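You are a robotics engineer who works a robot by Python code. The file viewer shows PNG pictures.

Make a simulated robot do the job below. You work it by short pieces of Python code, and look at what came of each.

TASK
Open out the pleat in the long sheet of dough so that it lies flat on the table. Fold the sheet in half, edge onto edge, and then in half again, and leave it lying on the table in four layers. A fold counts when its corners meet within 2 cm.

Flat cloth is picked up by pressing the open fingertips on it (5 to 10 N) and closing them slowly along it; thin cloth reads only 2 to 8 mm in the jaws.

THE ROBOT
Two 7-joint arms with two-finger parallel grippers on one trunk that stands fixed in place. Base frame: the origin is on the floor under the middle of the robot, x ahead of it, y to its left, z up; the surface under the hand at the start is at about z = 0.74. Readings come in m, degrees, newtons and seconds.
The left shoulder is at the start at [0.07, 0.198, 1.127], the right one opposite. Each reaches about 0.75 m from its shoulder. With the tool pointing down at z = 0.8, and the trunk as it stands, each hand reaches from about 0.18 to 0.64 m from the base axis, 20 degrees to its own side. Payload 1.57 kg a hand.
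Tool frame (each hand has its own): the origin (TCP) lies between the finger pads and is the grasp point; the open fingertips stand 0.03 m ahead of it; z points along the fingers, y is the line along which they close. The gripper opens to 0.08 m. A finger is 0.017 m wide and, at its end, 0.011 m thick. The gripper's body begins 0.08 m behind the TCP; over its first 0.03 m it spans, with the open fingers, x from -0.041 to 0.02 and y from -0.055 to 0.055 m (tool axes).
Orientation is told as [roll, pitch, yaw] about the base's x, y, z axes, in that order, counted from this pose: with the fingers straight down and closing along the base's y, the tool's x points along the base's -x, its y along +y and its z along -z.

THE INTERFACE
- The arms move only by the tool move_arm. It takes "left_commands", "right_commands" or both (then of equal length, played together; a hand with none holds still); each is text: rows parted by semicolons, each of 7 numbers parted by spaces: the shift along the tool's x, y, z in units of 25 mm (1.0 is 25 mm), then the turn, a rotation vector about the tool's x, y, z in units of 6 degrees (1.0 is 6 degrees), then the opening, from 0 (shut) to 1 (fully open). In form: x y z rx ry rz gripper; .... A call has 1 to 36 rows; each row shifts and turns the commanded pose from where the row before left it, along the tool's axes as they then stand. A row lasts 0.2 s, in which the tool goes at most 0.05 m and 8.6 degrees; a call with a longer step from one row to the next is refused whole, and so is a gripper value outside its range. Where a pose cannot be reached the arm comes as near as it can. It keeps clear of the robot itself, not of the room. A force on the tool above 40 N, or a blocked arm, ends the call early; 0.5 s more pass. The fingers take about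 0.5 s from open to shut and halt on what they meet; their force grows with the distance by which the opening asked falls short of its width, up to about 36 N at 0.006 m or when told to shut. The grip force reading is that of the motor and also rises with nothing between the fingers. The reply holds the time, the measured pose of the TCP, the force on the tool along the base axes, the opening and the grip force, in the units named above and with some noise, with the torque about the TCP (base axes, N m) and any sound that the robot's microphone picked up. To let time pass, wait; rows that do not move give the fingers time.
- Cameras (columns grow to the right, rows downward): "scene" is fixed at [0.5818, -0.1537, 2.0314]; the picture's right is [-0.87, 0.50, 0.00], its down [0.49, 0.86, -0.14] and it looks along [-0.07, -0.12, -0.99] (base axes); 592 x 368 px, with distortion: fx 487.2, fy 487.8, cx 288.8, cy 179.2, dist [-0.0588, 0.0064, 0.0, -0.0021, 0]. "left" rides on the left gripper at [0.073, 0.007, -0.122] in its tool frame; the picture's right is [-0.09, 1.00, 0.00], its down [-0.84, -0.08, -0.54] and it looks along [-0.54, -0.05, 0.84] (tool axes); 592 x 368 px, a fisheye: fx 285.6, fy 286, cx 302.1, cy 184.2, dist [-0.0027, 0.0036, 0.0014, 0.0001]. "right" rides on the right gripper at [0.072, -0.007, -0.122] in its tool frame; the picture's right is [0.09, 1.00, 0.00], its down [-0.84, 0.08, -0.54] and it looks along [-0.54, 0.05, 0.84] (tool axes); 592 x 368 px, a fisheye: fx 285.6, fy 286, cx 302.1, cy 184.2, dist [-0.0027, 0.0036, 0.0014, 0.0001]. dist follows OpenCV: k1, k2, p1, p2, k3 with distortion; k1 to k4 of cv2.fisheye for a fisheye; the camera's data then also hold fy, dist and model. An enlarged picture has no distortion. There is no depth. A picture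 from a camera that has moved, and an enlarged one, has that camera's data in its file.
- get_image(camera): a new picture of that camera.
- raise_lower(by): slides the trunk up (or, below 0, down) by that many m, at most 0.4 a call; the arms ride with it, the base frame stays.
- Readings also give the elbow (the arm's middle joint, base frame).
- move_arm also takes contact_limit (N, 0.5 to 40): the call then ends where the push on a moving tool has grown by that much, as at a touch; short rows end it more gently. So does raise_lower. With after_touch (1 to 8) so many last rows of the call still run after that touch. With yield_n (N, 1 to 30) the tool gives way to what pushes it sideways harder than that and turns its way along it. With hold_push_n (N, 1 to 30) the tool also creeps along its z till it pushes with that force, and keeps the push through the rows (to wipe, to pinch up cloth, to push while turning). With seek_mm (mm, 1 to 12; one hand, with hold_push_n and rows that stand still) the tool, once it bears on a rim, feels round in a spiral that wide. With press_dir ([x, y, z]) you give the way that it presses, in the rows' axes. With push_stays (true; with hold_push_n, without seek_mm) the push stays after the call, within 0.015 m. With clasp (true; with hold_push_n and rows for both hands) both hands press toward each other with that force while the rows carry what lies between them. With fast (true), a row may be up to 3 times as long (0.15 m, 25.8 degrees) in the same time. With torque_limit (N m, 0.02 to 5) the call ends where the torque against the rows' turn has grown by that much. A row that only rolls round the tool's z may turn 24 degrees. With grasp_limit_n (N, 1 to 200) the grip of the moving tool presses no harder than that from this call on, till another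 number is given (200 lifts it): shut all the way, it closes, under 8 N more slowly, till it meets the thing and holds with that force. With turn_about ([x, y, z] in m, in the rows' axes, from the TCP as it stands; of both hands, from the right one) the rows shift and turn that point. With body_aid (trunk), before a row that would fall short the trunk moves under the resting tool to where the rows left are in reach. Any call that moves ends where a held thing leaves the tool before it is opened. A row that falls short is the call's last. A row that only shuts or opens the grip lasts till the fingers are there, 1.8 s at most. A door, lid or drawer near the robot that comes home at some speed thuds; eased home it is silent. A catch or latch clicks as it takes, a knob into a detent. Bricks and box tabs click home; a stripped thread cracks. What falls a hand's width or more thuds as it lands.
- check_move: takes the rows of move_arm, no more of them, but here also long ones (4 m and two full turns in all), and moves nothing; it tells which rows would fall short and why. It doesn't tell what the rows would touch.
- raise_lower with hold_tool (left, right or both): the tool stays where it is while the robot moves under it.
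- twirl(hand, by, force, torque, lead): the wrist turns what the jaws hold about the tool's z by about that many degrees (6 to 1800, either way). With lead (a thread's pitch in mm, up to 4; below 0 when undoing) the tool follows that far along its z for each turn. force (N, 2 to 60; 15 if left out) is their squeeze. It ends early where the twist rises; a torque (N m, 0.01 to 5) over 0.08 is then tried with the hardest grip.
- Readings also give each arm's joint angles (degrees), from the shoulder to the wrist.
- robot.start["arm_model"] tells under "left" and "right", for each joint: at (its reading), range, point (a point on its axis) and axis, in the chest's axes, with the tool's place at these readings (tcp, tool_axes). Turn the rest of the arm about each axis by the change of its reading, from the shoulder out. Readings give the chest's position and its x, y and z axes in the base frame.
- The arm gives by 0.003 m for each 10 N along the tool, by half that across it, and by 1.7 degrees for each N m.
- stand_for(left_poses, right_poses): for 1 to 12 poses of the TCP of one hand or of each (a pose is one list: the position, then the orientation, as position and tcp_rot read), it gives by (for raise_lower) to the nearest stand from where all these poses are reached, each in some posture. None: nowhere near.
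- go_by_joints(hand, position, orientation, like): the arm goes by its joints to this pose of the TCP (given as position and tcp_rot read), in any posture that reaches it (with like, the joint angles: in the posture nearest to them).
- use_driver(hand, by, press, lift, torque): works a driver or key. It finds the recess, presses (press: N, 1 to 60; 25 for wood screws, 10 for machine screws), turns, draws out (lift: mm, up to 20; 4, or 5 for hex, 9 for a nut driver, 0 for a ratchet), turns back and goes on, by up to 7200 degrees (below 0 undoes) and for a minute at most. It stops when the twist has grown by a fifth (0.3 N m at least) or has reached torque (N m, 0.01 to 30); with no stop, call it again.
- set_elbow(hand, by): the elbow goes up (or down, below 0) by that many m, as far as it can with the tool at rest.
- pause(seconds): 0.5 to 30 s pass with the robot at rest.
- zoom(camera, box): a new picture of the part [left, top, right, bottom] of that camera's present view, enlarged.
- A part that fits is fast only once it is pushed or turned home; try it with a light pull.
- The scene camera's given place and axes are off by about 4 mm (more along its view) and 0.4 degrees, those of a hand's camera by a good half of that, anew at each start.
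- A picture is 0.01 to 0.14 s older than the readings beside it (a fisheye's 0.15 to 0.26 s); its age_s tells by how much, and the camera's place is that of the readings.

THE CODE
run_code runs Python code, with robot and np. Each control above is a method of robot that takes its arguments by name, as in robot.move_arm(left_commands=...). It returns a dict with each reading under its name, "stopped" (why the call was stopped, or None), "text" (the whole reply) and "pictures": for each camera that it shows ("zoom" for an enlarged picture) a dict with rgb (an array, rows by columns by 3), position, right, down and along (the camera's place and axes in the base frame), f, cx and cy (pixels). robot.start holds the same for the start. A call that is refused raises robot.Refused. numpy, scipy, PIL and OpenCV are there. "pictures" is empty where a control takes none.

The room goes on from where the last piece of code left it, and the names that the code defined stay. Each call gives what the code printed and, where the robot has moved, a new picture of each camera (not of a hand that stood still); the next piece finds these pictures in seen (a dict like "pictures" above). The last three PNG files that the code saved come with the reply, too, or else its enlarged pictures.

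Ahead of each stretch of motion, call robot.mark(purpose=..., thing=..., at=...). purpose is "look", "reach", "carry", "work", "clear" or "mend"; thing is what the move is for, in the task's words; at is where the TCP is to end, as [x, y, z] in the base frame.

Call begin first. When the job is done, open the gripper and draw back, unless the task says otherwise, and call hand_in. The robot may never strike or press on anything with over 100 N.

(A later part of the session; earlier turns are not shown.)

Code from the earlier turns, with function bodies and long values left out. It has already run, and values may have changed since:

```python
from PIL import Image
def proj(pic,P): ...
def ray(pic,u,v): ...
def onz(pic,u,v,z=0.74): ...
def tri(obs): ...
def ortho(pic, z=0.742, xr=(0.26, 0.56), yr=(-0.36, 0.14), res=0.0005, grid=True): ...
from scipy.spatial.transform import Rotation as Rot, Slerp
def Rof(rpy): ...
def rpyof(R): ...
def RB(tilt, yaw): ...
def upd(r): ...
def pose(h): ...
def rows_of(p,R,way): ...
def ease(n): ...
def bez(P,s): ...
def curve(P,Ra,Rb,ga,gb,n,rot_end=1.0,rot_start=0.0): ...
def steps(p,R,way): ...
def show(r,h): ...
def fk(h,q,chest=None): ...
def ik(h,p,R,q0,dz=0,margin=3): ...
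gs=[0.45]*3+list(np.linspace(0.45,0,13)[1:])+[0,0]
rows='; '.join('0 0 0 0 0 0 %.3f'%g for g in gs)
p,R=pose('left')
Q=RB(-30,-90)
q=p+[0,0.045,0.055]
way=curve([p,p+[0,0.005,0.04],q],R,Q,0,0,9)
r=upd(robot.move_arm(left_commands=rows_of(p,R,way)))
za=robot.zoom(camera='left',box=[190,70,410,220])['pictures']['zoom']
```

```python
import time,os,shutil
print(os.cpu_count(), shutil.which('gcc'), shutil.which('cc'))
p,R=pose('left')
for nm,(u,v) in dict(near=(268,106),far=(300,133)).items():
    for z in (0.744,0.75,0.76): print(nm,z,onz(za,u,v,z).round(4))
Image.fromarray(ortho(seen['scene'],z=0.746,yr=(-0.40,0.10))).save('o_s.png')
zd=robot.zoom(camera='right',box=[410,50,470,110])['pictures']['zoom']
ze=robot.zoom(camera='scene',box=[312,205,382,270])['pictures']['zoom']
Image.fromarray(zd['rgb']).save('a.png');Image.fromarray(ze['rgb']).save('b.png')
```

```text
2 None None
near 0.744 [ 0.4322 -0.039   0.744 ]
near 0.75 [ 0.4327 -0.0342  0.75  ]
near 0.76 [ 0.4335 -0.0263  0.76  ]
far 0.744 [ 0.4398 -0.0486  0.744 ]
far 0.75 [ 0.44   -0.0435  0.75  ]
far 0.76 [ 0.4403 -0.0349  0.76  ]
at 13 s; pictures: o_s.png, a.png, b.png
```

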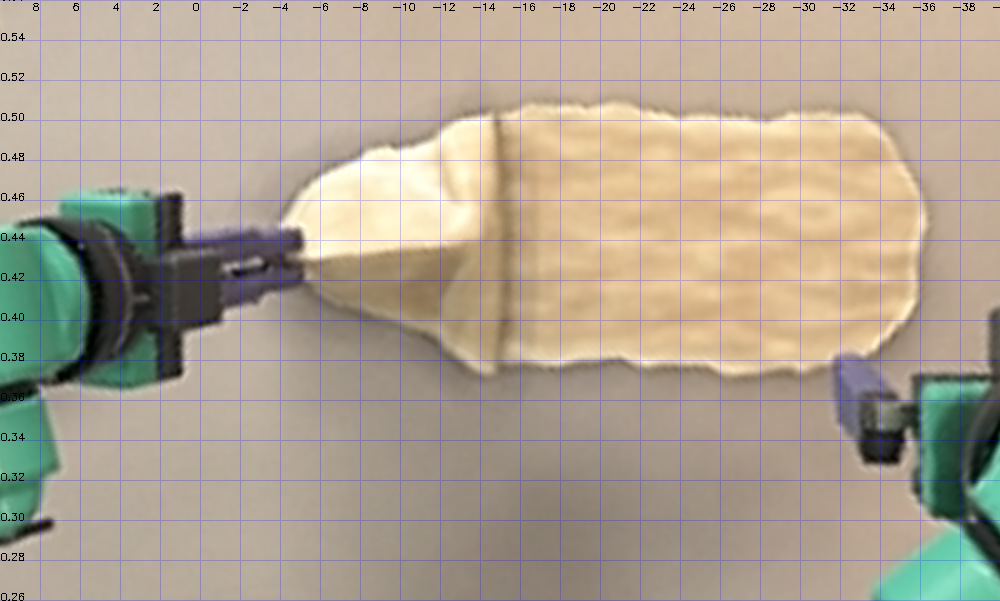

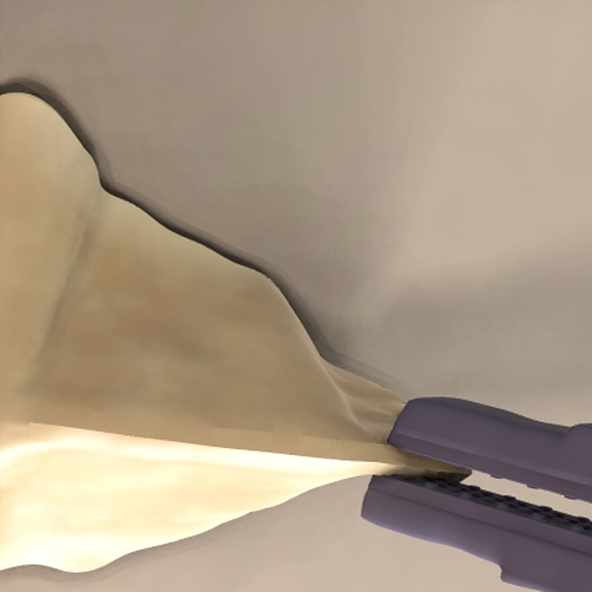

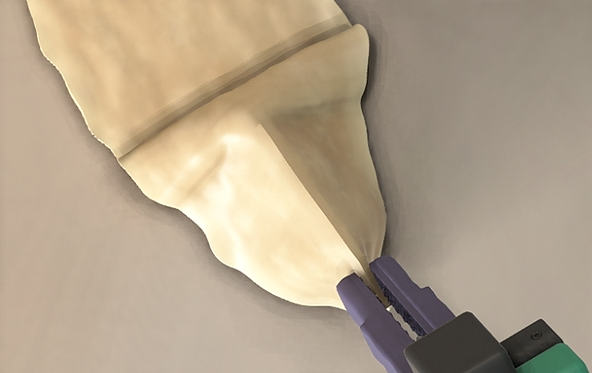

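```python
src='''
import numpy as np, cv2, copy
from scipy.spatial import cKDTree
import scipy.sparse as sp
class Cloth:
    def __init__(s,nl=37,nw=14,h=0.01,Lb=0.007,ks=400.,ksh=25.,mu=0.5,mus=0.5,th=0.004):
        s.nl,s.nw,s.h,s.mu,s.mus,s.th=nl,nw,h,mu,mus,th
        s.m=4.8*h*h; n=nl*nw; s.n=n; I=np.arange(n).reshape(nl,nw); s.I=I
        E=[];K=[];L=[]
        for a,b,k,l in ((I[:-1],I[1:],ks,h),(I[:,:-1],I[:,1:],ks,h),(I[:-1,:-1],I[1:,1:],ksh,h*2**.5),(I[1:,:-1],I[:-1,1:],ksh,h*2**.5)):
            E.append(np.c_[a.ravel(),b.ravel()]);K+= [k]*a.size;L+=[l]*a.size
        E=np.vstack(E);s.K=np.array(K);s.L=np.array(L);ne=len(E)
        s.D=sp.csr_matrix((np.r_[-np.ones(ne),np.ones(ne)],(np.r_[np.arange(ne),np.arange(ne)],np.r_[E[:,0],E[:,1]])),(ne,n)); s.DT=s.D.T.tocsr()
        def op(ids,w):
            m=ids[0].size
            return sp.csr_matrix((np.repeat(w,m),(np.tile(np.arange(m),len(w)),np.concatenate([a.ravel() for a in ids]))),(m,n))
        A=op([I[:-2],I[1:-1],I[2:]],[1.,-2,1]);B=op([I[:,:-2],I[:,1:-1],I[:,2:]],[1.,-2,1]);C=op([I[:-1,:-1],I[1:,:-1],I[:-1,1:],I[1:,1:]],[1.,-1,-1,1])
        s.Q=((A.T@A+B.T@B+2*C.T@C)*(4.8*9.81*Lb**3/h/h)).tocsr()
        T=[]
        for i in range(nl-1):
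            for j in range(nw-1):
                a,b,c,d=I[i,j],I[i+1,j],I[i+1,j+1],I[i,j+1]
                T+= [(a,b,c),(a,c,d)] if (i+j)%2 else [(a,b,d),(b,c,d)]
        s.T=np.array(T); s.uv=np.stack(np.meshgrid(np.arange(nl),np.arange(nw),indexing='ij'),-1).reshape(-1,2).astype(float)
        s.tuv=s.uv[s.T].mean(1); s.v=np.zeros((n,3)); s.att=[]; s.dt=5e-4
    def flat(s,x0,y0):
        s.x=np.c_[x0+s.uv[:,1]*s.h,y0-s.uv[:,0]*s.h,np.full(s.n,s.th/2)]
    def pairs(s):
        x=s.x; c=x[s.T].mean(1)
        M=cKDTree(x).sparse_distance_matrix(cKDTree(c),0.0095,output_type='ndarray')
        i,t=M['i'],M['j']; k=np.abs(s.uv[i]-s.tuv[t]).max(1)>1.5; i,t=i[k],t[k]
        if len(i)==0: s.P=None; return
        a,b,c=[x[s.T[t,q]] for q in range(3)]; e1=b-a;e2=c-a;d=x[i]-a
        d11=(e1*e1).sum(1);d12=(e1*e2).sum(1);d22=(e2*e2).sum(1);p1=(d*e1).sum(1);p2=(d*e2).sum(1);den=d11*d22-d12**2+1e-16
        u=(d22*p1-d12*p2)/den;v=(d11*p2-d12*p1)/den;w=np.clip(np.c_[1-u-v,u,v],0,None);w/=w.sum(1)[:,None]
        r=x[i]-(w[:,:1]*a+w[:,1:2]*b+w[:,2:]*c);dist=np.linalg.norm(r,axis=1)+1e-9
        k=np.where(dist<s.th+0.0012)[0]
        if len(k)==0: s.P=None; return
        # nearest triangle per vertex and side
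        nn=r[k]/dist[k,None]; o=np.lexsort((dist[k],i[k])); k=k[o]; nn=nn[o]; ii=i[k]
        first=np.r_[True,ii[1:]!=ii[:-1]]; fi=np.maximum.accumulate(np.where(first,np.arange(len(k)),0))
        opp=(nn*nn[fi]).sum(1)<-0.3; oi=np.where(opp)[0]
        if len(oi): oi=oi[np.r_[True,ii[oi][1:]!=ii[oi][:-1]]]
        sel=np.r_[np.where(first)[0],oi].astype(int); k=k[sel]; s.N=nn[sel]; m=len(k)
        s.P=sp.csr_matrix((np.c_[np.ones(m),-w[k]].ravel(),np.c_[i[k],s.T[t[k]]].ravel(),np.arange(m+1)*4),(m,s.n)); s.PT=s.P.T.tocsr()
    def run(s,T,tgt=None):
        dt=s.dt;m=s.m;N=int(round(T/dt))
        for it in range(N):
            if it%8==0:
                s.pairs()
                if tgt is not None:
                    ids,X0=tgt(it/N); _,X1=tgt(min(1,(it+8)/N))
            x,v=s.x,s.v
            e=s.D@x; l=np.sqrt(np.einsum('ij,ij->i',e,e))+1e-9; ev=np.einsum('ij,ij->i',s.D@v,e)/l
            f=-(s.DT@(e*((s.K*(l-s.L)+s.K*1.0e-4*ev)/l)[:,None]))-s.Q@(x+0.02*v)
            if s.P is not None:
                r=s.P@x; rv=s.P@v; pen=s.th-np.einsum('ij,ij->i',r,s.N); vn=np.einsum('ij,ij->i',rv,s.N)
                fn=np.where(pen>0,np.maximum(60*pen-0.05*vn,0),0); vt=rv-vn[:,None]*s.N; sp_=np.sqrt(np.einsum('ij,ij->i',vt,vt))+1e-9
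                f+=s.PT@(fn[:,None]*s.N-vt*np.minimum(0.22,s.mus*fn/sp_)[:,None])
            v+=dt*f/m; v[:,2]-=9.81*dt; v*=1-4*dt
            dv=np.maximum((s.th/2-x[:,2])/dt-v[:,2],0); v[:,2]+=dv
            sp_=np.hypot(v[:,0],v[:,1])+1e-12; v[:,:2]*=np.maximum(0,1-s.mu*dv/sp_)[:,None]
            if tgt is not None:
                v[ids]=(X0+(X1-X0)*((it%8+1)/8)-x[ids])/dt
            x+=dt*v
    def draw(s,view=(0,0,1),up=(1,0,0),c=(0.44,-0.17,0.02),sc=900,size=(400,220),txt=''):
        w=np.array(view,float);w/=np.linalg.norm(w);r=np.cross(up,w);r/=np.linalg.norm(r);u=np.cross(w,r)
        d=s.x-np.array(c);P=np.c_[size[0]/2+sc*d@r,size[1]/2-sc*d@u];z=(d@w)[s.T].mean(1)
        n=np.cross(s.x[s.T[:,1]]-s.x[s.T[:,0]],s.x[s.T[:,2]]-s.x[s.T[:,0]]);n/=np.linalg.norm(n,axis=1)[:,None]+1e-12
        im=np.full((size[1],size[0],3),110,np.uint8);li=w+0.5*u+0.3*r;li/=np.linalg.norm(li)
        for t in np.argsort(z):
            col=np.array([250,220,160] if n[t]@w>0 else [150,200,250])*(0.45+0.55*abs(n[t]@li))
            cv2.fillConvexPoly(im,(P[s.T[t]]*16).astype(np.int32),col.tolist(),cv2.LINE_8,4)
        for k,col in zip((s.I[0,0],s.I[0,-1],s.I[-1,0],s.I[-1,-1]),((255,0,0),(255,0,255),(0,160,0),(0,0,255))):
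            cv2.circle(im,tuple(int(a) for a in P[k]),3,col,-1)
        cv2.putText(im,txt,(3,12),0,.4,(255,255,255),1)
        return im
'''
open('cl.py','w').write(src)
exec(src)
def pleat(c):
    s=c.uv[:,0]*c.h; y=np.zeros(c.n); z=np.zeros(c.n)
    for k in range(c.n):
        i=int(c.uv[k,0])
        if i<=10: y[k]=-0.083-0.01*i; z[k]=np.interp(i,[3,6],[0.002,0.011])
        elif i<=14: y[k]=-0.183+0.0095*(i-10); z[k]=0.0065
        else: y[k]=-0.145-0.01*(i-14); z[k]=0.002
        if i==14: z[k]=0.004
        if i==10: z[k]=0.009
    c.x=np.c_[0.375+c.uv[:,1]*c.h,y,z]
def sm(t): return 0.25*t+0.75*(3*t*t-2*t**3)
def pinch(c,a,b,mid,dirv,T=0.6):
    # a,b: vertices under the two fingertips
    ids=np.r_[a,b].astype(int);X0=c.x[ids].copy();X1=X0.copy();dirv=np.array(dirv,float)
    ga=(c.x[a]@dirv).max();gb=(c.x[b]@dirv).min();d=(gb-ga-0.005)/2
    X1[:len(a)]+=d*dirv;X1[len(a):]-=d*dirv
    c.x[mid,2]+=0.002
    c.run(T,lambda t:(ids,X0+(X1-X0)*sm(t)))
    return np.r_[ids,mid].astype(int)
def carry(c,ids,P,T,rot=(0,0,0)):
    X0=c.x[ids].copy();o=X0.mean(0)
    c.run(T,lambda t:(ids,o+bez(P,sm(t))+(X0-o)@Rot.from_rotvec(np.array(rot)*sm(t),degrees=True).as_matrix().T))
t0=time.time(); ims=[];base={}
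for Lb,ksh in ((0.005,25),(0.008,25),(0.008,5),(0.011,25)):
    c=Cloth(Lb=Lb,ksh=ksh);pleat(c);c.run(0.3);I=c.I
    ids=pinch(c,I[1:3,4:6].ravel(),I[1:3,8:10].ravel(),I[1:3,6:8].ravel(),[1,0,0])
    a=c.draw(c=(0.44,-0.12,0),sc=1500,size=(330,240),txt=str((Lb,ksh)))
    carry(c,ids,[[0,0,0],[0,0.005,0.04],[0,0.044,0.051]],1.5);carry(c,ids,[[0,0,0]],0.3)
    ims.append(np.hstack([a,c.draw(c=(0.44,-0.12,0),sc=1500,size=(330,240)),c.draw(view=(0,1,1),up=(0,0,1),c=(0.44,-0.08,0.02),sc=1800,size=(330,240))]))
    base[(Lb,ksh)]=(c,ids); print(time.time()-t0,c.x[I[0,0]].round(3),c.x[I[0,-1]].round(3))
Image.fromarray(np.vstack(ims)).save('sim.png')
```

```text
7.10173225402832 [ 0.434 -0.045  0.013] [ 0.466 -0.044  0.015]
14.067484617233276 [ 0.434 -0.037  0.015] [ 0.441 -0.039  0.015]
20.88927912712097 [ 0.44  -0.043  0.013] [ 0.448 -0.04   0.012]
26.50751543045044 [ 0.43  -0.04   0.014] [ 0.438 -0.039  0.016]
at 13 s; pictures: sim.png
```

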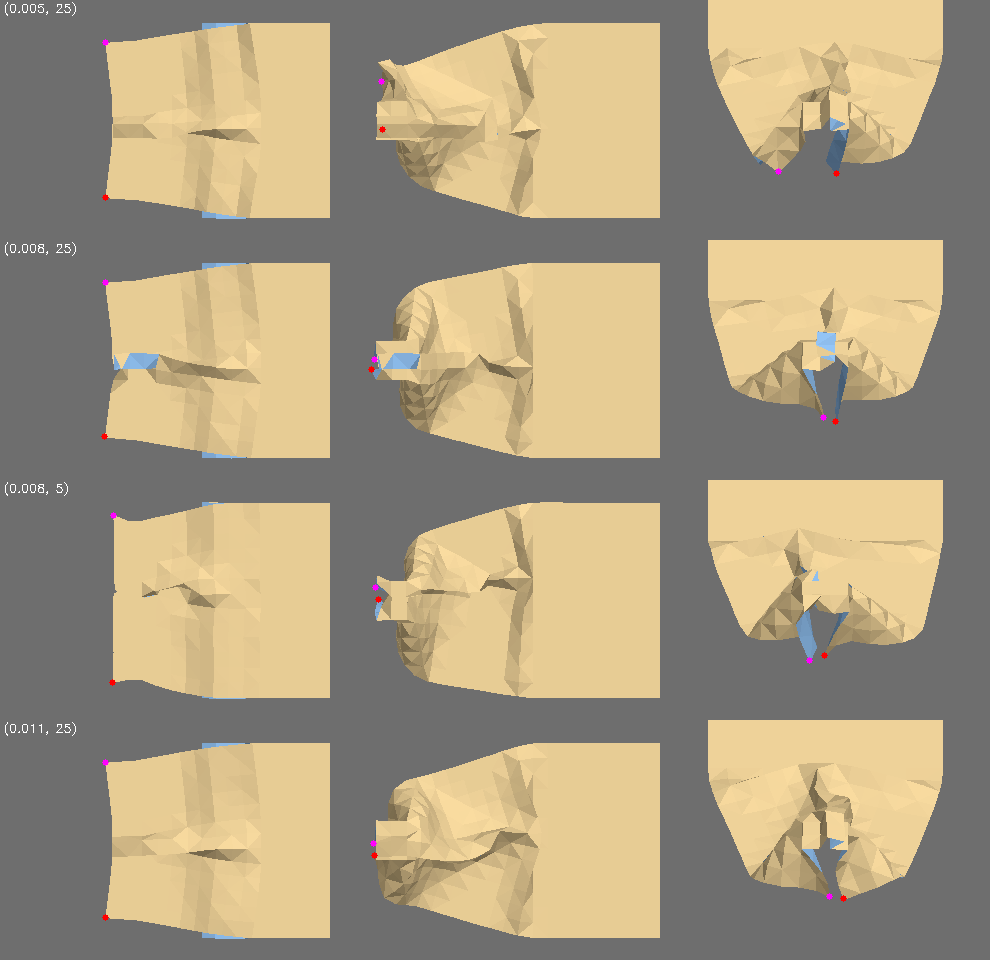

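```python
def ridge(c,lines,axis,T=0.6,gap=0.005):
    # lines: index array (k, m): k grid lines across the closing direction, first and last lie under the fingertips
    ids=lines.ravel();X0=c.x[lines].copy();k=len(lines);mid=(X0[0]+X0[-1])/2
    d=X0[-1]-X0[0];w0=np.linalg.norm(d,axis=1).mean();d=d.mean(0);d/=np.linalg.norm(d);h=c.h
    def f(t):
        t=sm(t);w=w0+(gap-w0)*t;X=X0.copy()
        if k%2==0:
            top=min(h,w); n=(k-2)//2; dx=(w-top)/2/n
            if w<h: top=w
            for j in range(k):
                a=min(j,k-1-j);sg=-1 if j<k/2 else 1
                X[j]=mid+sg*d*(w/2-a*dx)+[0,0,a*np.sqrt(max(h*h-dx*dx,0))]
        else:
            n=(k-1)//2;dx=w/2/n
            for j in range(k):
                a=min(j,k-1-j);sg=-1 if j<k/2 else 1
                X[j]=mid+sg*d*(w/2-a*dx)+[0,0,a*np.sqrt(max(h*h-dx*dx,0))]
        return ids,X.reshape(-1,3)
    c.run(T,f);return ids
t0=time.time(); ims=[];base={}
for Lb,ksh in ((0.008,25),(0.008,100),(0.012,100),(0.016,100),(0.02,100)):
    c=Cloth(nw=13,h=0.0105,nl=35,Lb=Lb,ksh=ksh);pleat(c);c.x[:,1]=-0.083+(c.x[:,1]+0.083)*1.05;c.run(0.3);I=c.I
    ids=ridge(c,I[1:3,4:9].T,0)
    a=c.draw(c=(0.44,-0.12,0),sc=1500,size=(330,200),txt=str((Lb,ksh)))
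    carry(c,ids,[[0,0,0],[0,0.005,0.04],[0,0.044,0.051]],1.5);carry(c,ids,[[0,0,0]],0.3)
    ims.append(np.hstack([a,c.draw(c=(0.44,-0.12,0),sc=1500,size=(330,200)),c.draw(view=(0,1,1),up=(0,0,1),c=(0.44,-0.08,0.02),sc=1800,size=(330,200))]))
    base[(Lb,ksh)]=(c,ids); print(time.time()-t0,c.x[I[0,0]].round(3),c.x[I[0,-1]].round(3))
Image.fromarray(np.vstack(ims)).save('sim.png')
```

```text
6.448501825332642 [ 0.436 -0.041  0.011] [ 0.44  -0.041  0.011]
11.892161130905151 [ 0.436 -0.041  0.011] [ 0.44  -0.041  0.011]
17.716453313827515 [ 0.436 -0.041  0.011] [ 0.44  -0.041  0.011]
<string>:61: RuntimeWarning: invalid value encountered in add
<string>:62: RuntimeWarning: invalid value encountered in divide
<string>:54: RuntimeWarning: invalid value encountered in divide
Traceback (most recent call last):
  File "code13", line 23, in <module>
    c=Cloth(nw=13,h=0.0105,nl=35,Lb=Lb,ksh=ksh);pleat(c);c.x[:,1]=-0.083+(c.x[:,1]+0.083)*1.05;c.run(0.3);I=c.I
                                                                                               ~~~~~^^^^^
ValueError: data must be finite, check for nan or inf values
at 13 s; pictures: none, as the robot has not moved
```

```python
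src=src.replace("s.Q@(x+0.02*v)","s.Q@(x+s.bd*v)").replace("s.dt=5e-4","s.dt=5e-4; s.bd=0.02*min(1,(0.009/Lb)**3)")
exec(src)
ims=[];base={}
for Lb,ksh in ((0.008,25),(0.012,100),(0.017,100)):
    c=Cloth(nw=13,h=0.0105,nl=35,Lb=Lb,ksh=ksh);pleat(c);c.x[:,1]=-0.083+(c.x[:,1]+0.083)*1.05;c.run(0.3);I=c.I
    ids=ridge(c,I[1:3,4:9].T,0)
    a=c.draw(c=(0.44,-0.12,0),sc=1500,size=(330,220),txt=str((Lb,ksh)))
    carry(c,ids,[[0,0,0],[0,0.005,0.04],[0,0.044,0.051]],1.5);carry(c,ids,[[0,0,0]],0.3)
    ims.append(np.hstack([a,c.draw(c=(0.44,-0.12,0),sc=1500,size=(330,220)),c.draw(view=(0,1,1),up=(0,0,1),c=(0.44,-0.08,0.02),sc=1800,size=(330,220))]))
    base[(Lb,ksh)]=(c,ids)
Image.fromarray(np.vstack(ims)).save('sim.png')
ims=[]
for key,(c0,ids) in base.items():
    row=[]
    for nm,P in (('diag',[[0,0,0],[0,0.05,-0.05]]),('fwd-down',[[0,0,0],[0,0.05,0],[0,0.05,-0.05]]),('down-fwd',[[0,0,0],[0,0,-0.05],[0,0.05,-0.05]]),('long',[[0,0,0],[0,0.13,-0.05]])):
        c=copy.deepcopy(c0);carry(c,ids,P,1.2);c.run(0.5)
        row.append(c.draw(c=(0.44,c.x[ids,1].mean()-0.05,0),sc=1300,size=(250,220),txt=str(key)+nm))
    ims.append(np.hstack(row))
Image.fromarray(np.vstack(ims)).save('sim2.png')
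```

```text
at 13 s; pictures: sim.png, sim2.png
```

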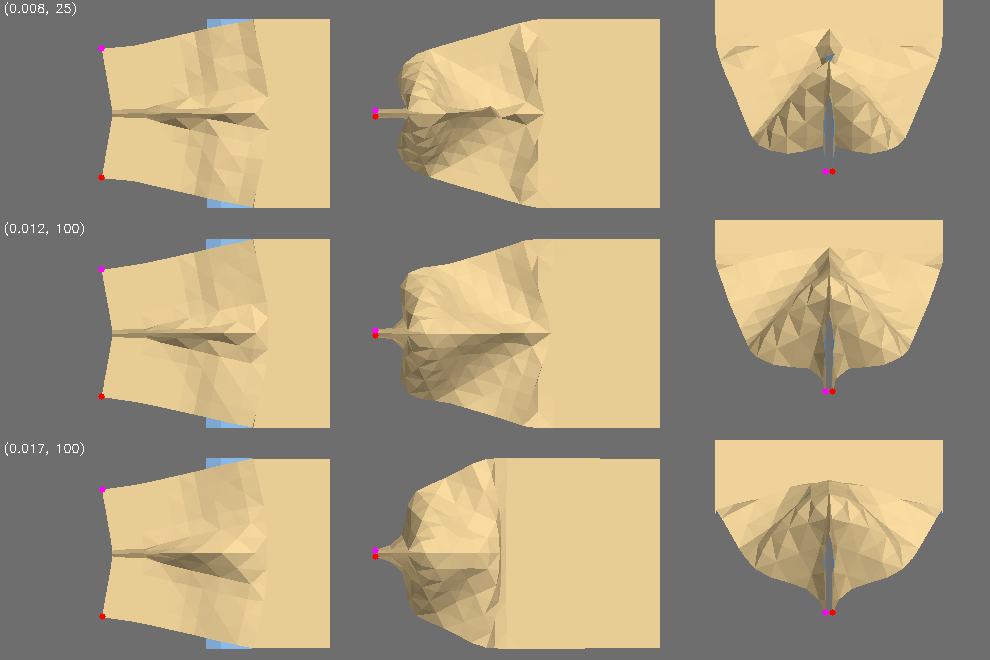

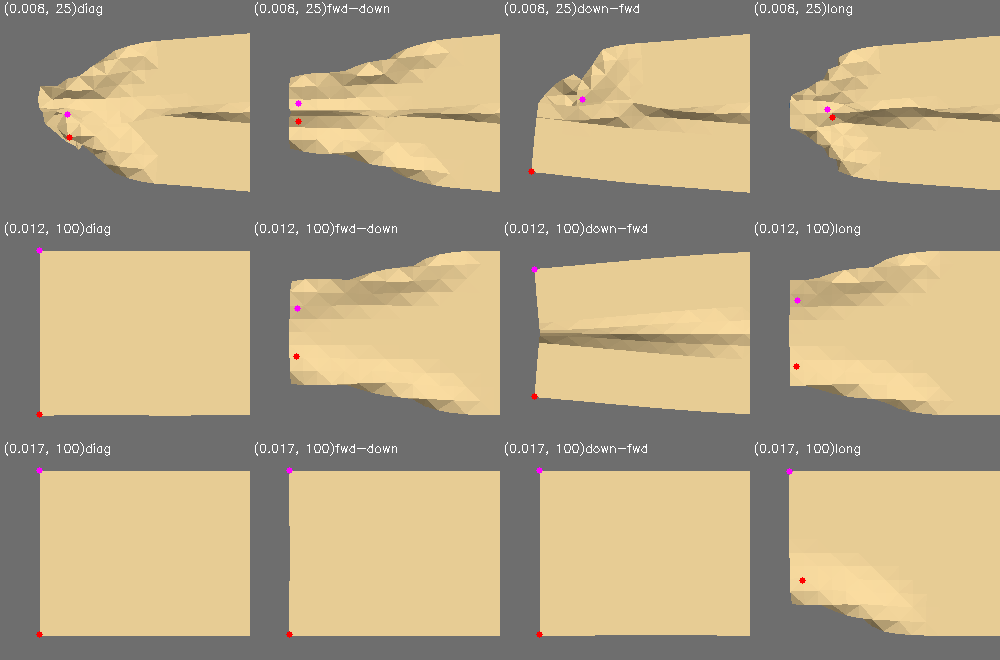

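```python
ims=[]
for Lb,ksh,mu in ((0.008,25,0.5),(0.008,100,0.8),(0.011,50,0.8)):
    c0=Cloth(nw=13,h=0.0105,nl=35,Lb=Lb,ksh=ksh,mu=mu);pleat(c0);c0.x[:,1]=-0.083+(c0.x[:,1]+0.083)*1.05;c0.run(0.3);I=c0.I
    ids=ridge(c0,I[1:3,4:9].T,0)
    carry(c0,ids,[[0,0,0],[0,0.005,0.04],[0,0.044,0.047]],1.2,rot=(15,0,0));carry(c0,ids,[[0,0,0]],0.2)
    row=[]
    for nm,P,rot in (('down',[[0,0,0],[0,0.0,-0.044]],(-15,0,0)),('back',[[0,0,0],[0,-0.02,-0.044]],(-15,0,0)),('f15',[[0,0,0],[0,0.015,-0.044]],(-15,0,0)),('down+20',[[0,0,0],[0,0.0,-0.044]],(20,0,0)),('down-35',[[0,0,0],[0,0.0,-0.044]],(-35,0,0))):
        c=copy.deepcopy(c0);carry(c,ids,P,1.0,rot=rot)
        row.append(c.draw(c=(0.44,c.x[ids,1].mean()-0.04,0),sc=1300,size=(200,220),txt=str((Lb,ksh,mu))+nm))
    ims.append(np.hstack(row))
Image.fromarray(np.vstack(ims)).save('sim2.png')
```

```text
at 13 s; pictures: sim2.png
```

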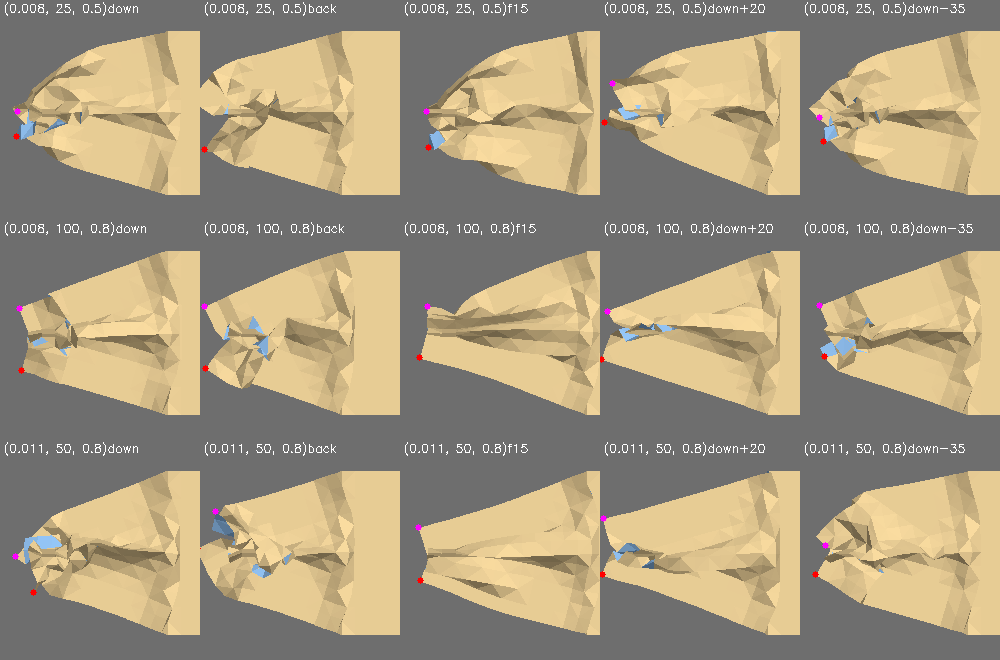

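```python
p,R=pose('left'); Q=RB(-25,-90)
q=p+[0,0.008,-0.024]
way=curve([p,q],R,Q,0,0,6)
robot.mark(purpose='work',thing='pleat in the sheet of dough',at=list(q))
r=upd(robot.move_arm(left_commands=rows_of(p,R,way))); show(r,'left')
za=robot.zoom(camera='left',box=[190,70,410,220])['pictures']['zoom']
zb=robot.zoom(camera='right',box=[370,15,500,135])['pictures']['zoom']
zc=robot.zoom(camera='scene',box=[300,195,400,280])['pictures']['zoom']
```

```text
None t 14.4 {'position': [0.4392, -0.0338, 0.8019], 'tcp_rot': [0.0, -25.3, -90.0], 'ft_force': [1.2, -0.3, -0.4], 'moment': [0.01, 0.01, 0.01], 'width': 0.0047, 'gripper_force': 16.5, 'joint angles': [74.1, 31.5, -97.2, 104.8, 79.9, -54.3, -17.2], 'elbow': [0.2874, 0.3052, 1.0627]}
at 14 s; pictures: scene, left, 042_zoom.png, 043_zoom.png, 044_zoom.png
```

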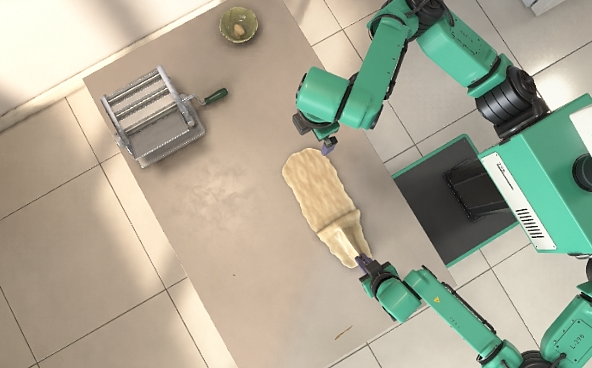

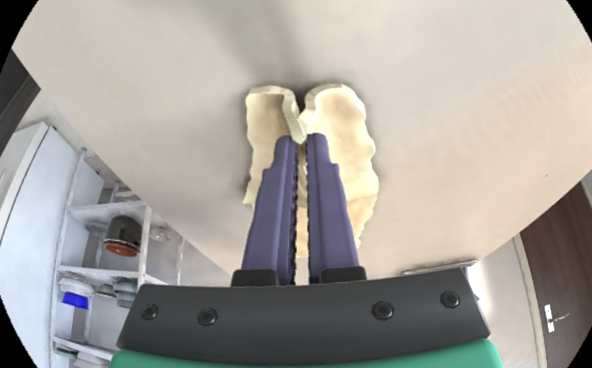

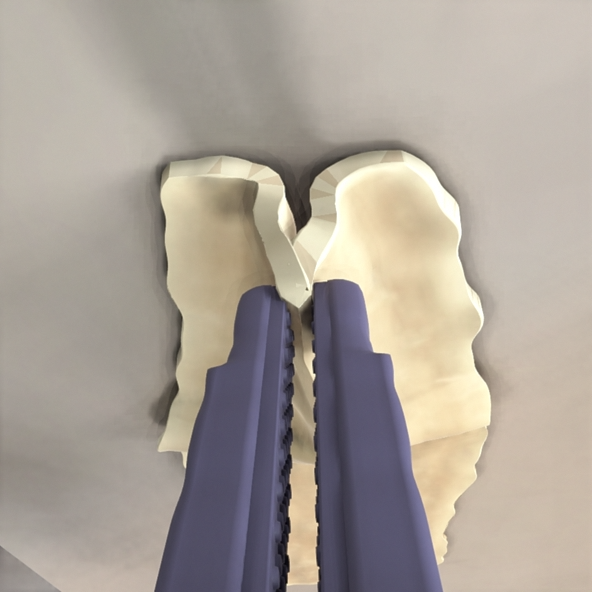

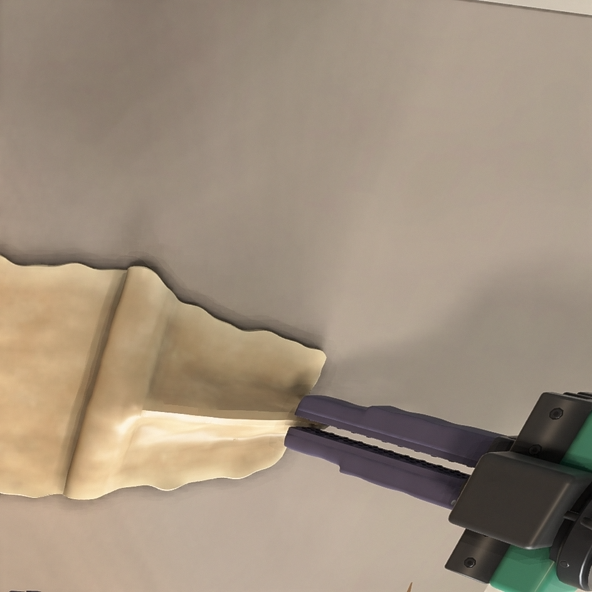

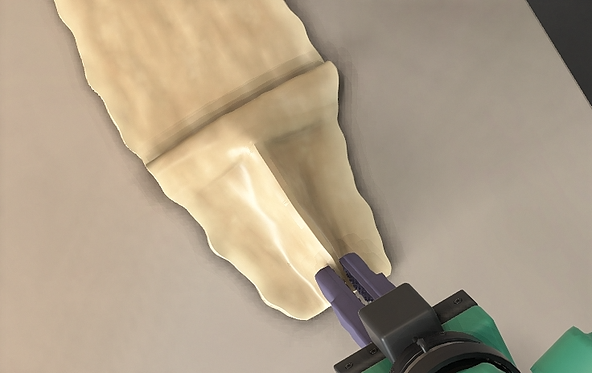

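```python
p,R=pose('left'); Q=RB(-28,-90)
q=np.array([0.440,0.014,0.779])
way=curve([p,p+[0,0.008,-0.022],q],R,Q,0,0,10)
robot.mark(purpose='work',thing='pleat in the sheet of dough',at=list(q))
r=upd(robot.move_arm(left_commands=rows_of(p,R,way))); show(r,'left')
za=robot.zoom(camera='left',box=[190,70,410,220])['pictures']['zoom']
zb=robot.zoom(camera='right',box=[340,5,520,145])['pictures']['zoom']
zc=robot.zoom(camera='scene',box=[255,135,415,305])['pictures']['zoom']
Image.fromarray(za['rgb']).save('a.png');Image.fromarray(zb['rgb']).save('b.png')
Image.fromarray(ortho(zc,z=0.746,yr=(-0.40,0.10))).save('o_s.png')
```

```text
None t 16.8 {'position': [0.4396, 0.0154, 0.7782], 'tcp_rot': [-0.3, -27.7, -89.9], 'ft_force': [-0.3, -1.1, 0.6], 'moment': [-0.02, -0.01, -0.02], 'width': 0.0047, 'gripper_force': 15.7, 'joint angles': [72.0, 40.3, -98.2, 106.4, 83.2, -49.8, -26.4], 'elbow': [0.2665, 0.3391, 1.0594]}
at 17 s; pictures: scene, left, a.png, b.png, o_s.png
```

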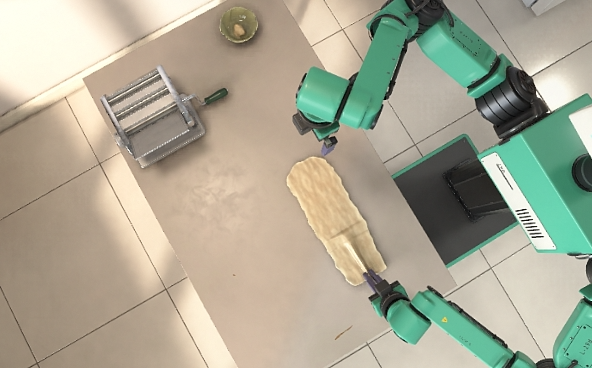

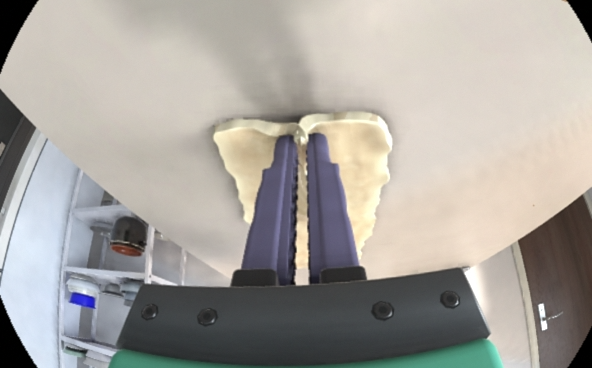

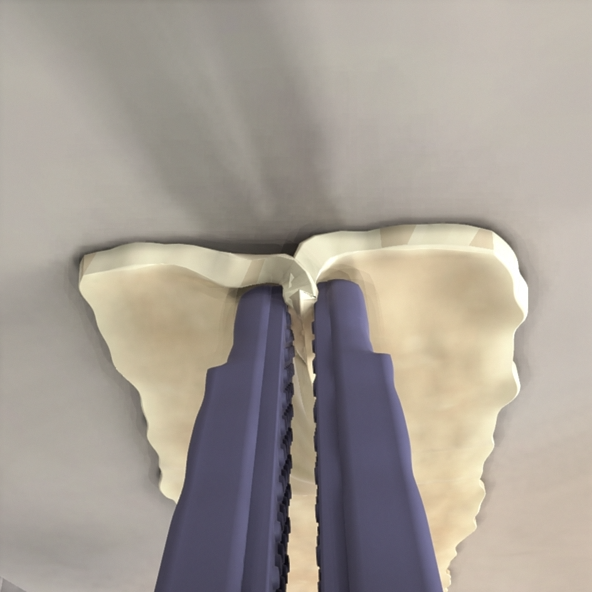

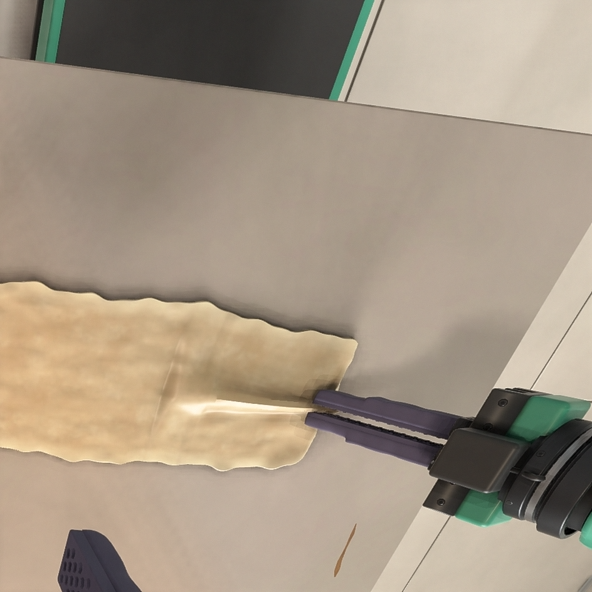

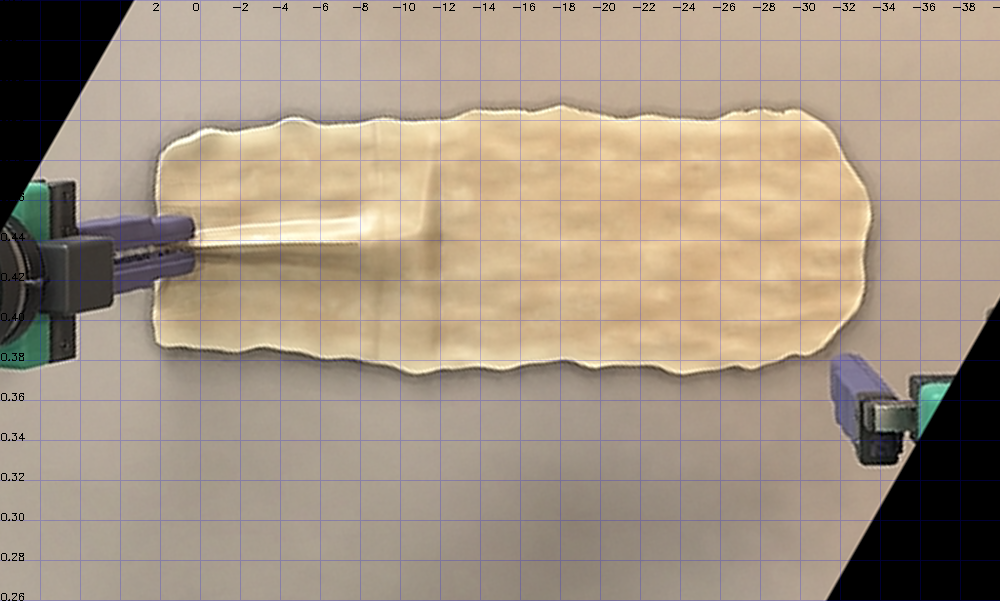

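```python
robot.mark(purpose='clear',thing='left end of the sheet of dough',at=list(pose('left')[0]))
r=upd(robot.move_arm(left_commands='; '.join('0 0 0 0 0 0 %.2f'%g for g in (0.15,0.25,0.35,0.45,0.45)))); show(r,'left')
za=robot.zoom(camera='left',box=[190,70,410,220])['pictures']['zoom']
zb=robot.zoom(camera='right',box=[340,5,520,145])['pictures']['zoom']
zc=robot.zoom(camera='scene',box=[255,135,415,305])['pictures']['zoom']
Image.fromarray(za['rgb']).save('a.png');Image.fromarray(zb['rgb']).save('b.png')
Image.fromarray(ortho(zc,z=0.746,yr=(-0.40,0.10))).save('o_s.png')
```

```text
None t 18.8 {'position': [0.4394, 0.0158, 0.7779], 'tcp_rot': [-0.2, -27.7, -89.9], 'ft_force': [0.9, -0.2, 0.2], 'mean force': [0.05, -0.1, -0.04], 'moment': [-0.06, -0.01, 0.01], 'width': 0.0357, 'gripper_force': 0.0, 'joint angles': [72.0, 40.4, -98.2, 106.5, 83.0, -49.7, -26.3], 'elbow': [0.2665, 0.3391, 1.0594]}
at 19 s; pictures: scene, left, a.png, b.png, o_s.png
```

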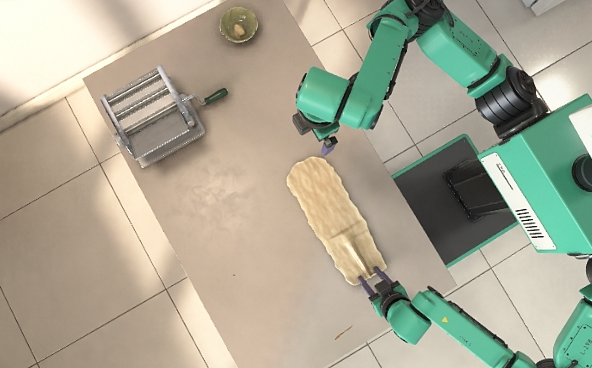

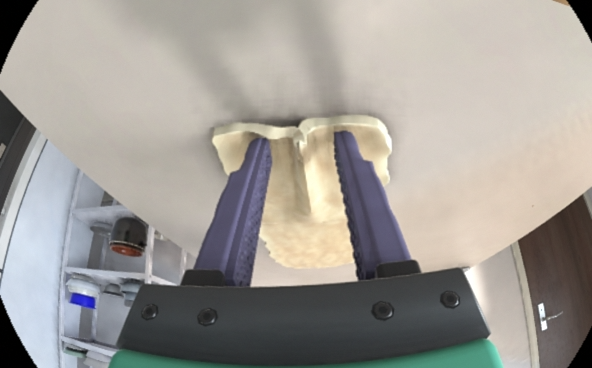

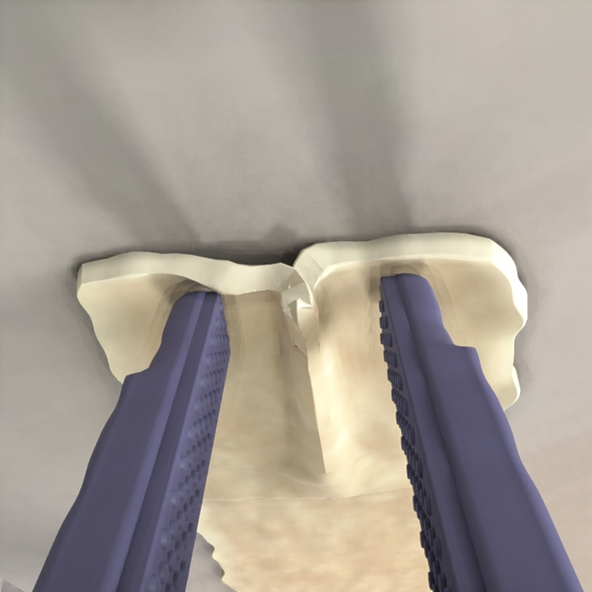

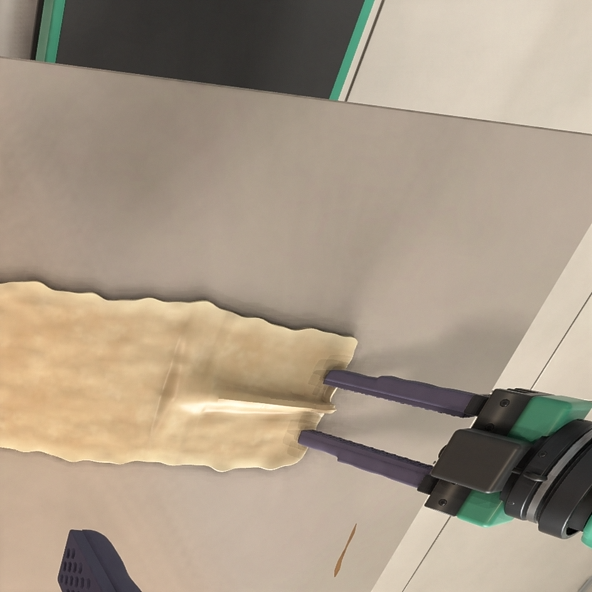

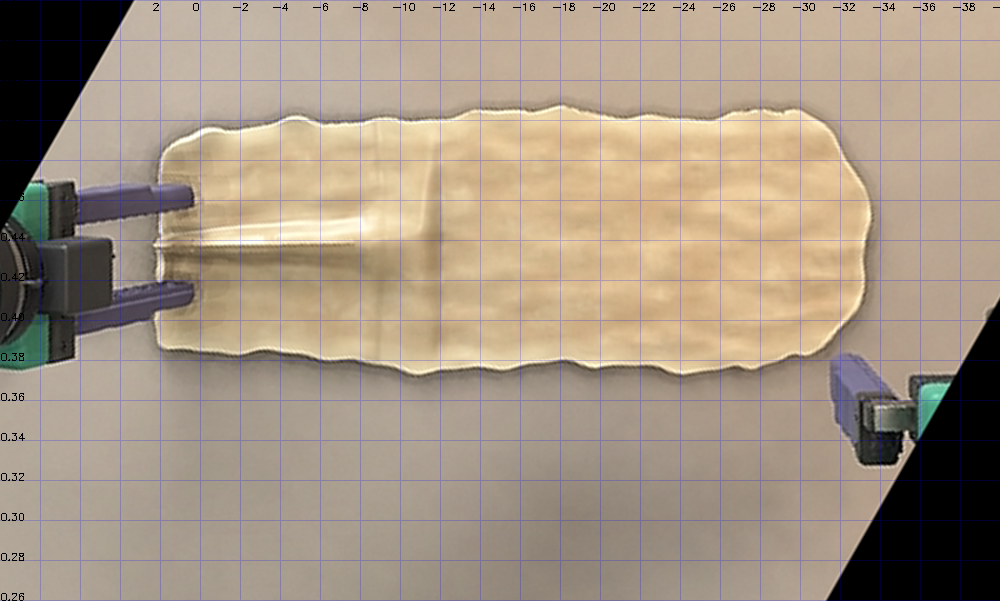

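```python
p,R=pose('left'); Q=RB(-28,-90)
q=np.array([0.4395,-0.002,0.7755])
way=curve([p,p+[0,-0.004,0.005],q+[0,0,0.006],q],R,Q,0.45,0.45,5)
robot.mark(purpose='work',thing='ridge in the sheet of dough',at=list(q))
r=upd(robot.move_arm(left_commands=rows_of(p,R,way))); show(r,'left')
p,R=pose('left')
gs=[0.45]*3+list(np.linspace(0.45,0.78,10)[1:])+[0.78]
r=upd(robot.move_arm(left_commands='; '.join('0 0 0 0 0 0 %.3f'%g for g in gs),hold_push_n=4,press_dir=[float(a) for a in R.T@[0,0,-1]])); show(r,'left')
def looks(hand='left',hb=[170,70,430,220],sb=[255,135,415,305],rb=[340,5,520,145],z=0.746,yr=(-0.40,0.10)):
    global za,zb,zc
    za=robot.zoom(camera='left',box=hb)['pictures']['zoom']
    zb=robot.zoom(camera='right',box=rb)['pictures']['zoom']
    zc=robot.zoom(camera='scene',box=sb)['pictures']['zoom']
    Image.fromarray(za['rgb']).save('a.png');Image.fromarray(zb['rgb']).save('b.png')
    Image.fromarray(ortho(zc,z=z,yr=yr)).save('o_s.png')
looks()
```

```text
None t 20.1 {'position': [0.4391, -0.0028, 0.7776], 'tcp_rot': [0.2, -28.1, -90.2], 'ft_force': [-0.1, -0.3, 0.5], 'moment': [0.0, -0.01, 0.01], 'width': 0.0357, 'gripper_force': 0.1, 'joint angles': [71.4, 37.2, -98.2, 105.1, 81.2, -49.3, -24.0], 'elbow': [0.2724, 0.3274, 1.0531]}
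None t 22.9 {'position': [0.4399, -0.0017, 0.7746], 'tcp_rot': [0.5, -28.4, -90.2], 'ft_force': [0.0, -0.5, 3.4], 'mean force': [0.22, -0.05, 3.36], 'moment': [-0.04, 0.03, 0.02], 'width': 0.0624, 'gripper_force': 0.0, 'joint angles': [70.9, 37.4, -98.1, 104.9, 81.0, -48.6, -24.4], 'elbow': [0.2693, 0.3293, 1.0542]}
at 23 s; pictures: scene, left, a.png, b.png, o_s.png
```

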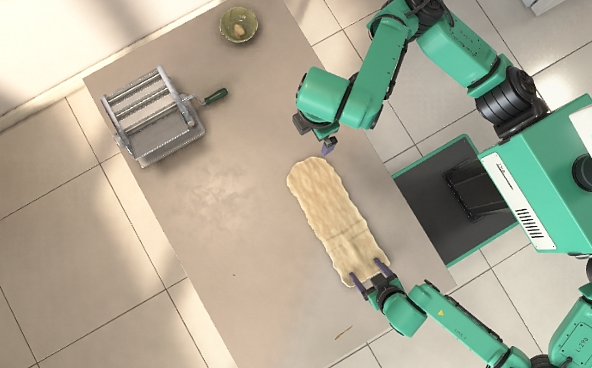

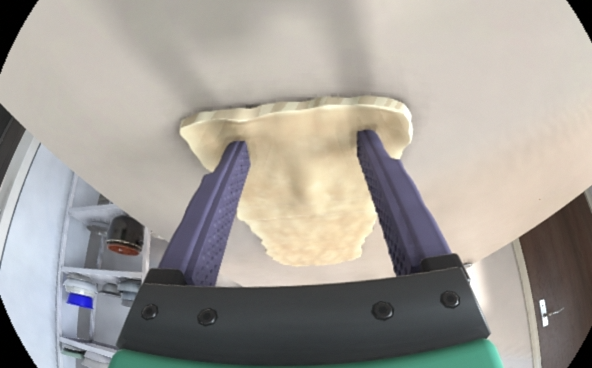

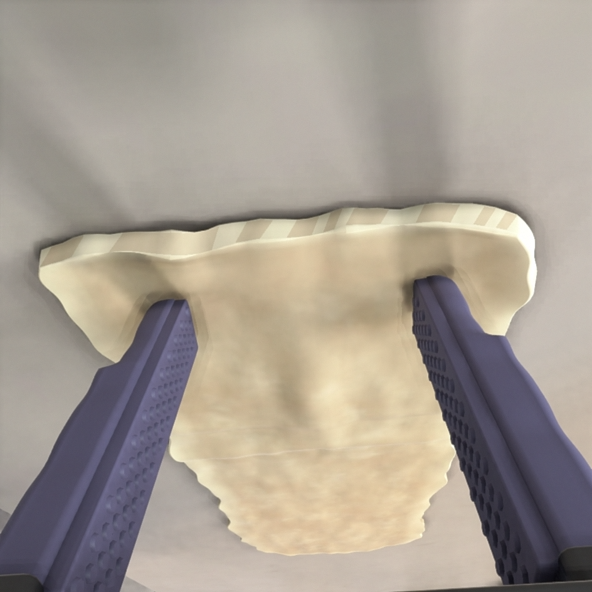

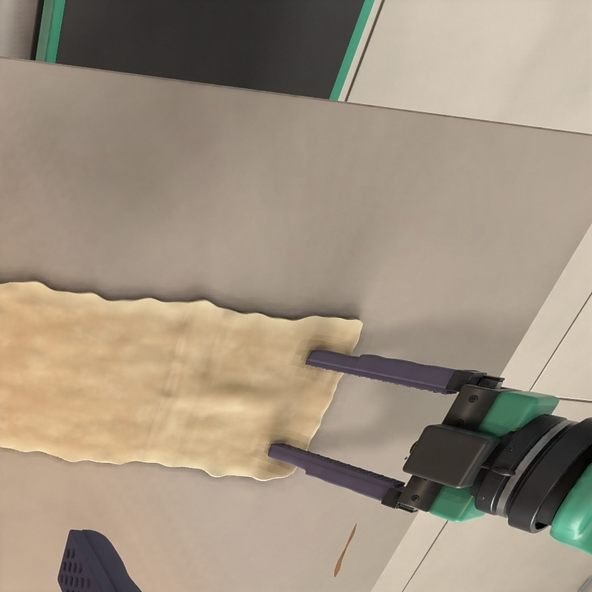

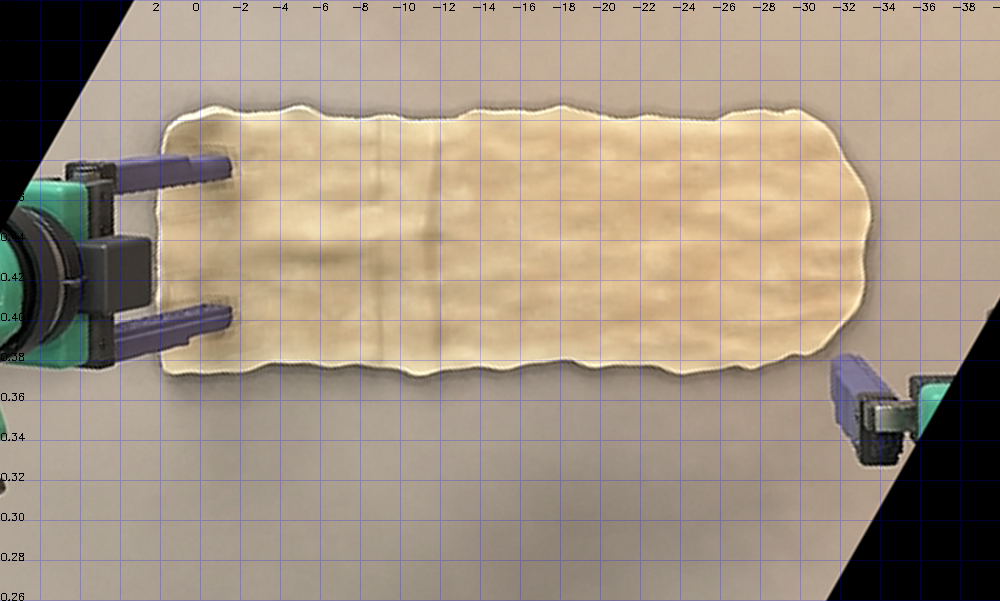

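```python
def arc(c,ids,D,H,T,rot,pw=1.0,hend=0.012):
    X0=c.x[ids].copy();o=X0.mean(0)
    def f(t):
        s=sm(t);a=np.pi*s
        d=np.array([0,-D*(1-np.cos(a))/2,H*max(np.sin(a),0)**pw+hend*s])
        return ids,o+d+(X0-o)@Rot.from_rotvec([rot*min(1,s*1.6),0,0],degrees=True).as_matrix().T
    c.run(T,f)
ims=[];t0=time.time()
for Lb,ksh,mu in ((0.009,60,0.4),(0.013,100,0.6)):
    c0=Cloth(nw=13,h=0.0105,nl=35,Lb=Lb,ksh=ksh,mu=mu);c0.flat(0.376,0.02);I=c0.I
    ids=ridge(c0,I[0:2,4:9].T,0)
    for H,rot in ((0.16,90),(0.05,90),(0.1,130)):
        c=copy.deepcopy(c0);arc(c,ids,0.35,H,2.2,rot);c.run(0.4)
        ims.append(c.draw(c=(0.44,-0.24,0),sc=1200,size=(330,220),txt=str((Lb,ksh,mu,H,rot))))
print(time.time()-t0)
Image.fromarray(np.vstack([np.hstack(ims[:3]),np.hstack(ims[3:])])).save('sim2.png')
```

```text
37.51965284347534
at 23 s; pictures: sim2.png
```

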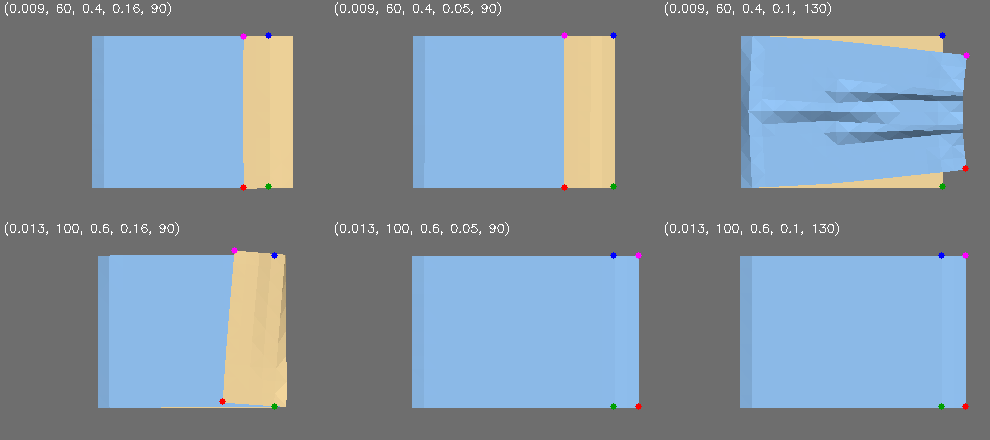

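```python
za=robot.zoom(camera='left',box=[235,170,385,275])['pictures']['zoom']
zb=robot.zoom(camera='right',box=[375,45,455,135])['pictures']['zoom']
zc=robot.zoom(camera='scene',box=[310,205,390,270])['pictures']['zoom']
```

```text
at 23 s; pictures: 062_zoom.png, 063_zoom.png, 064_zoom.png
```

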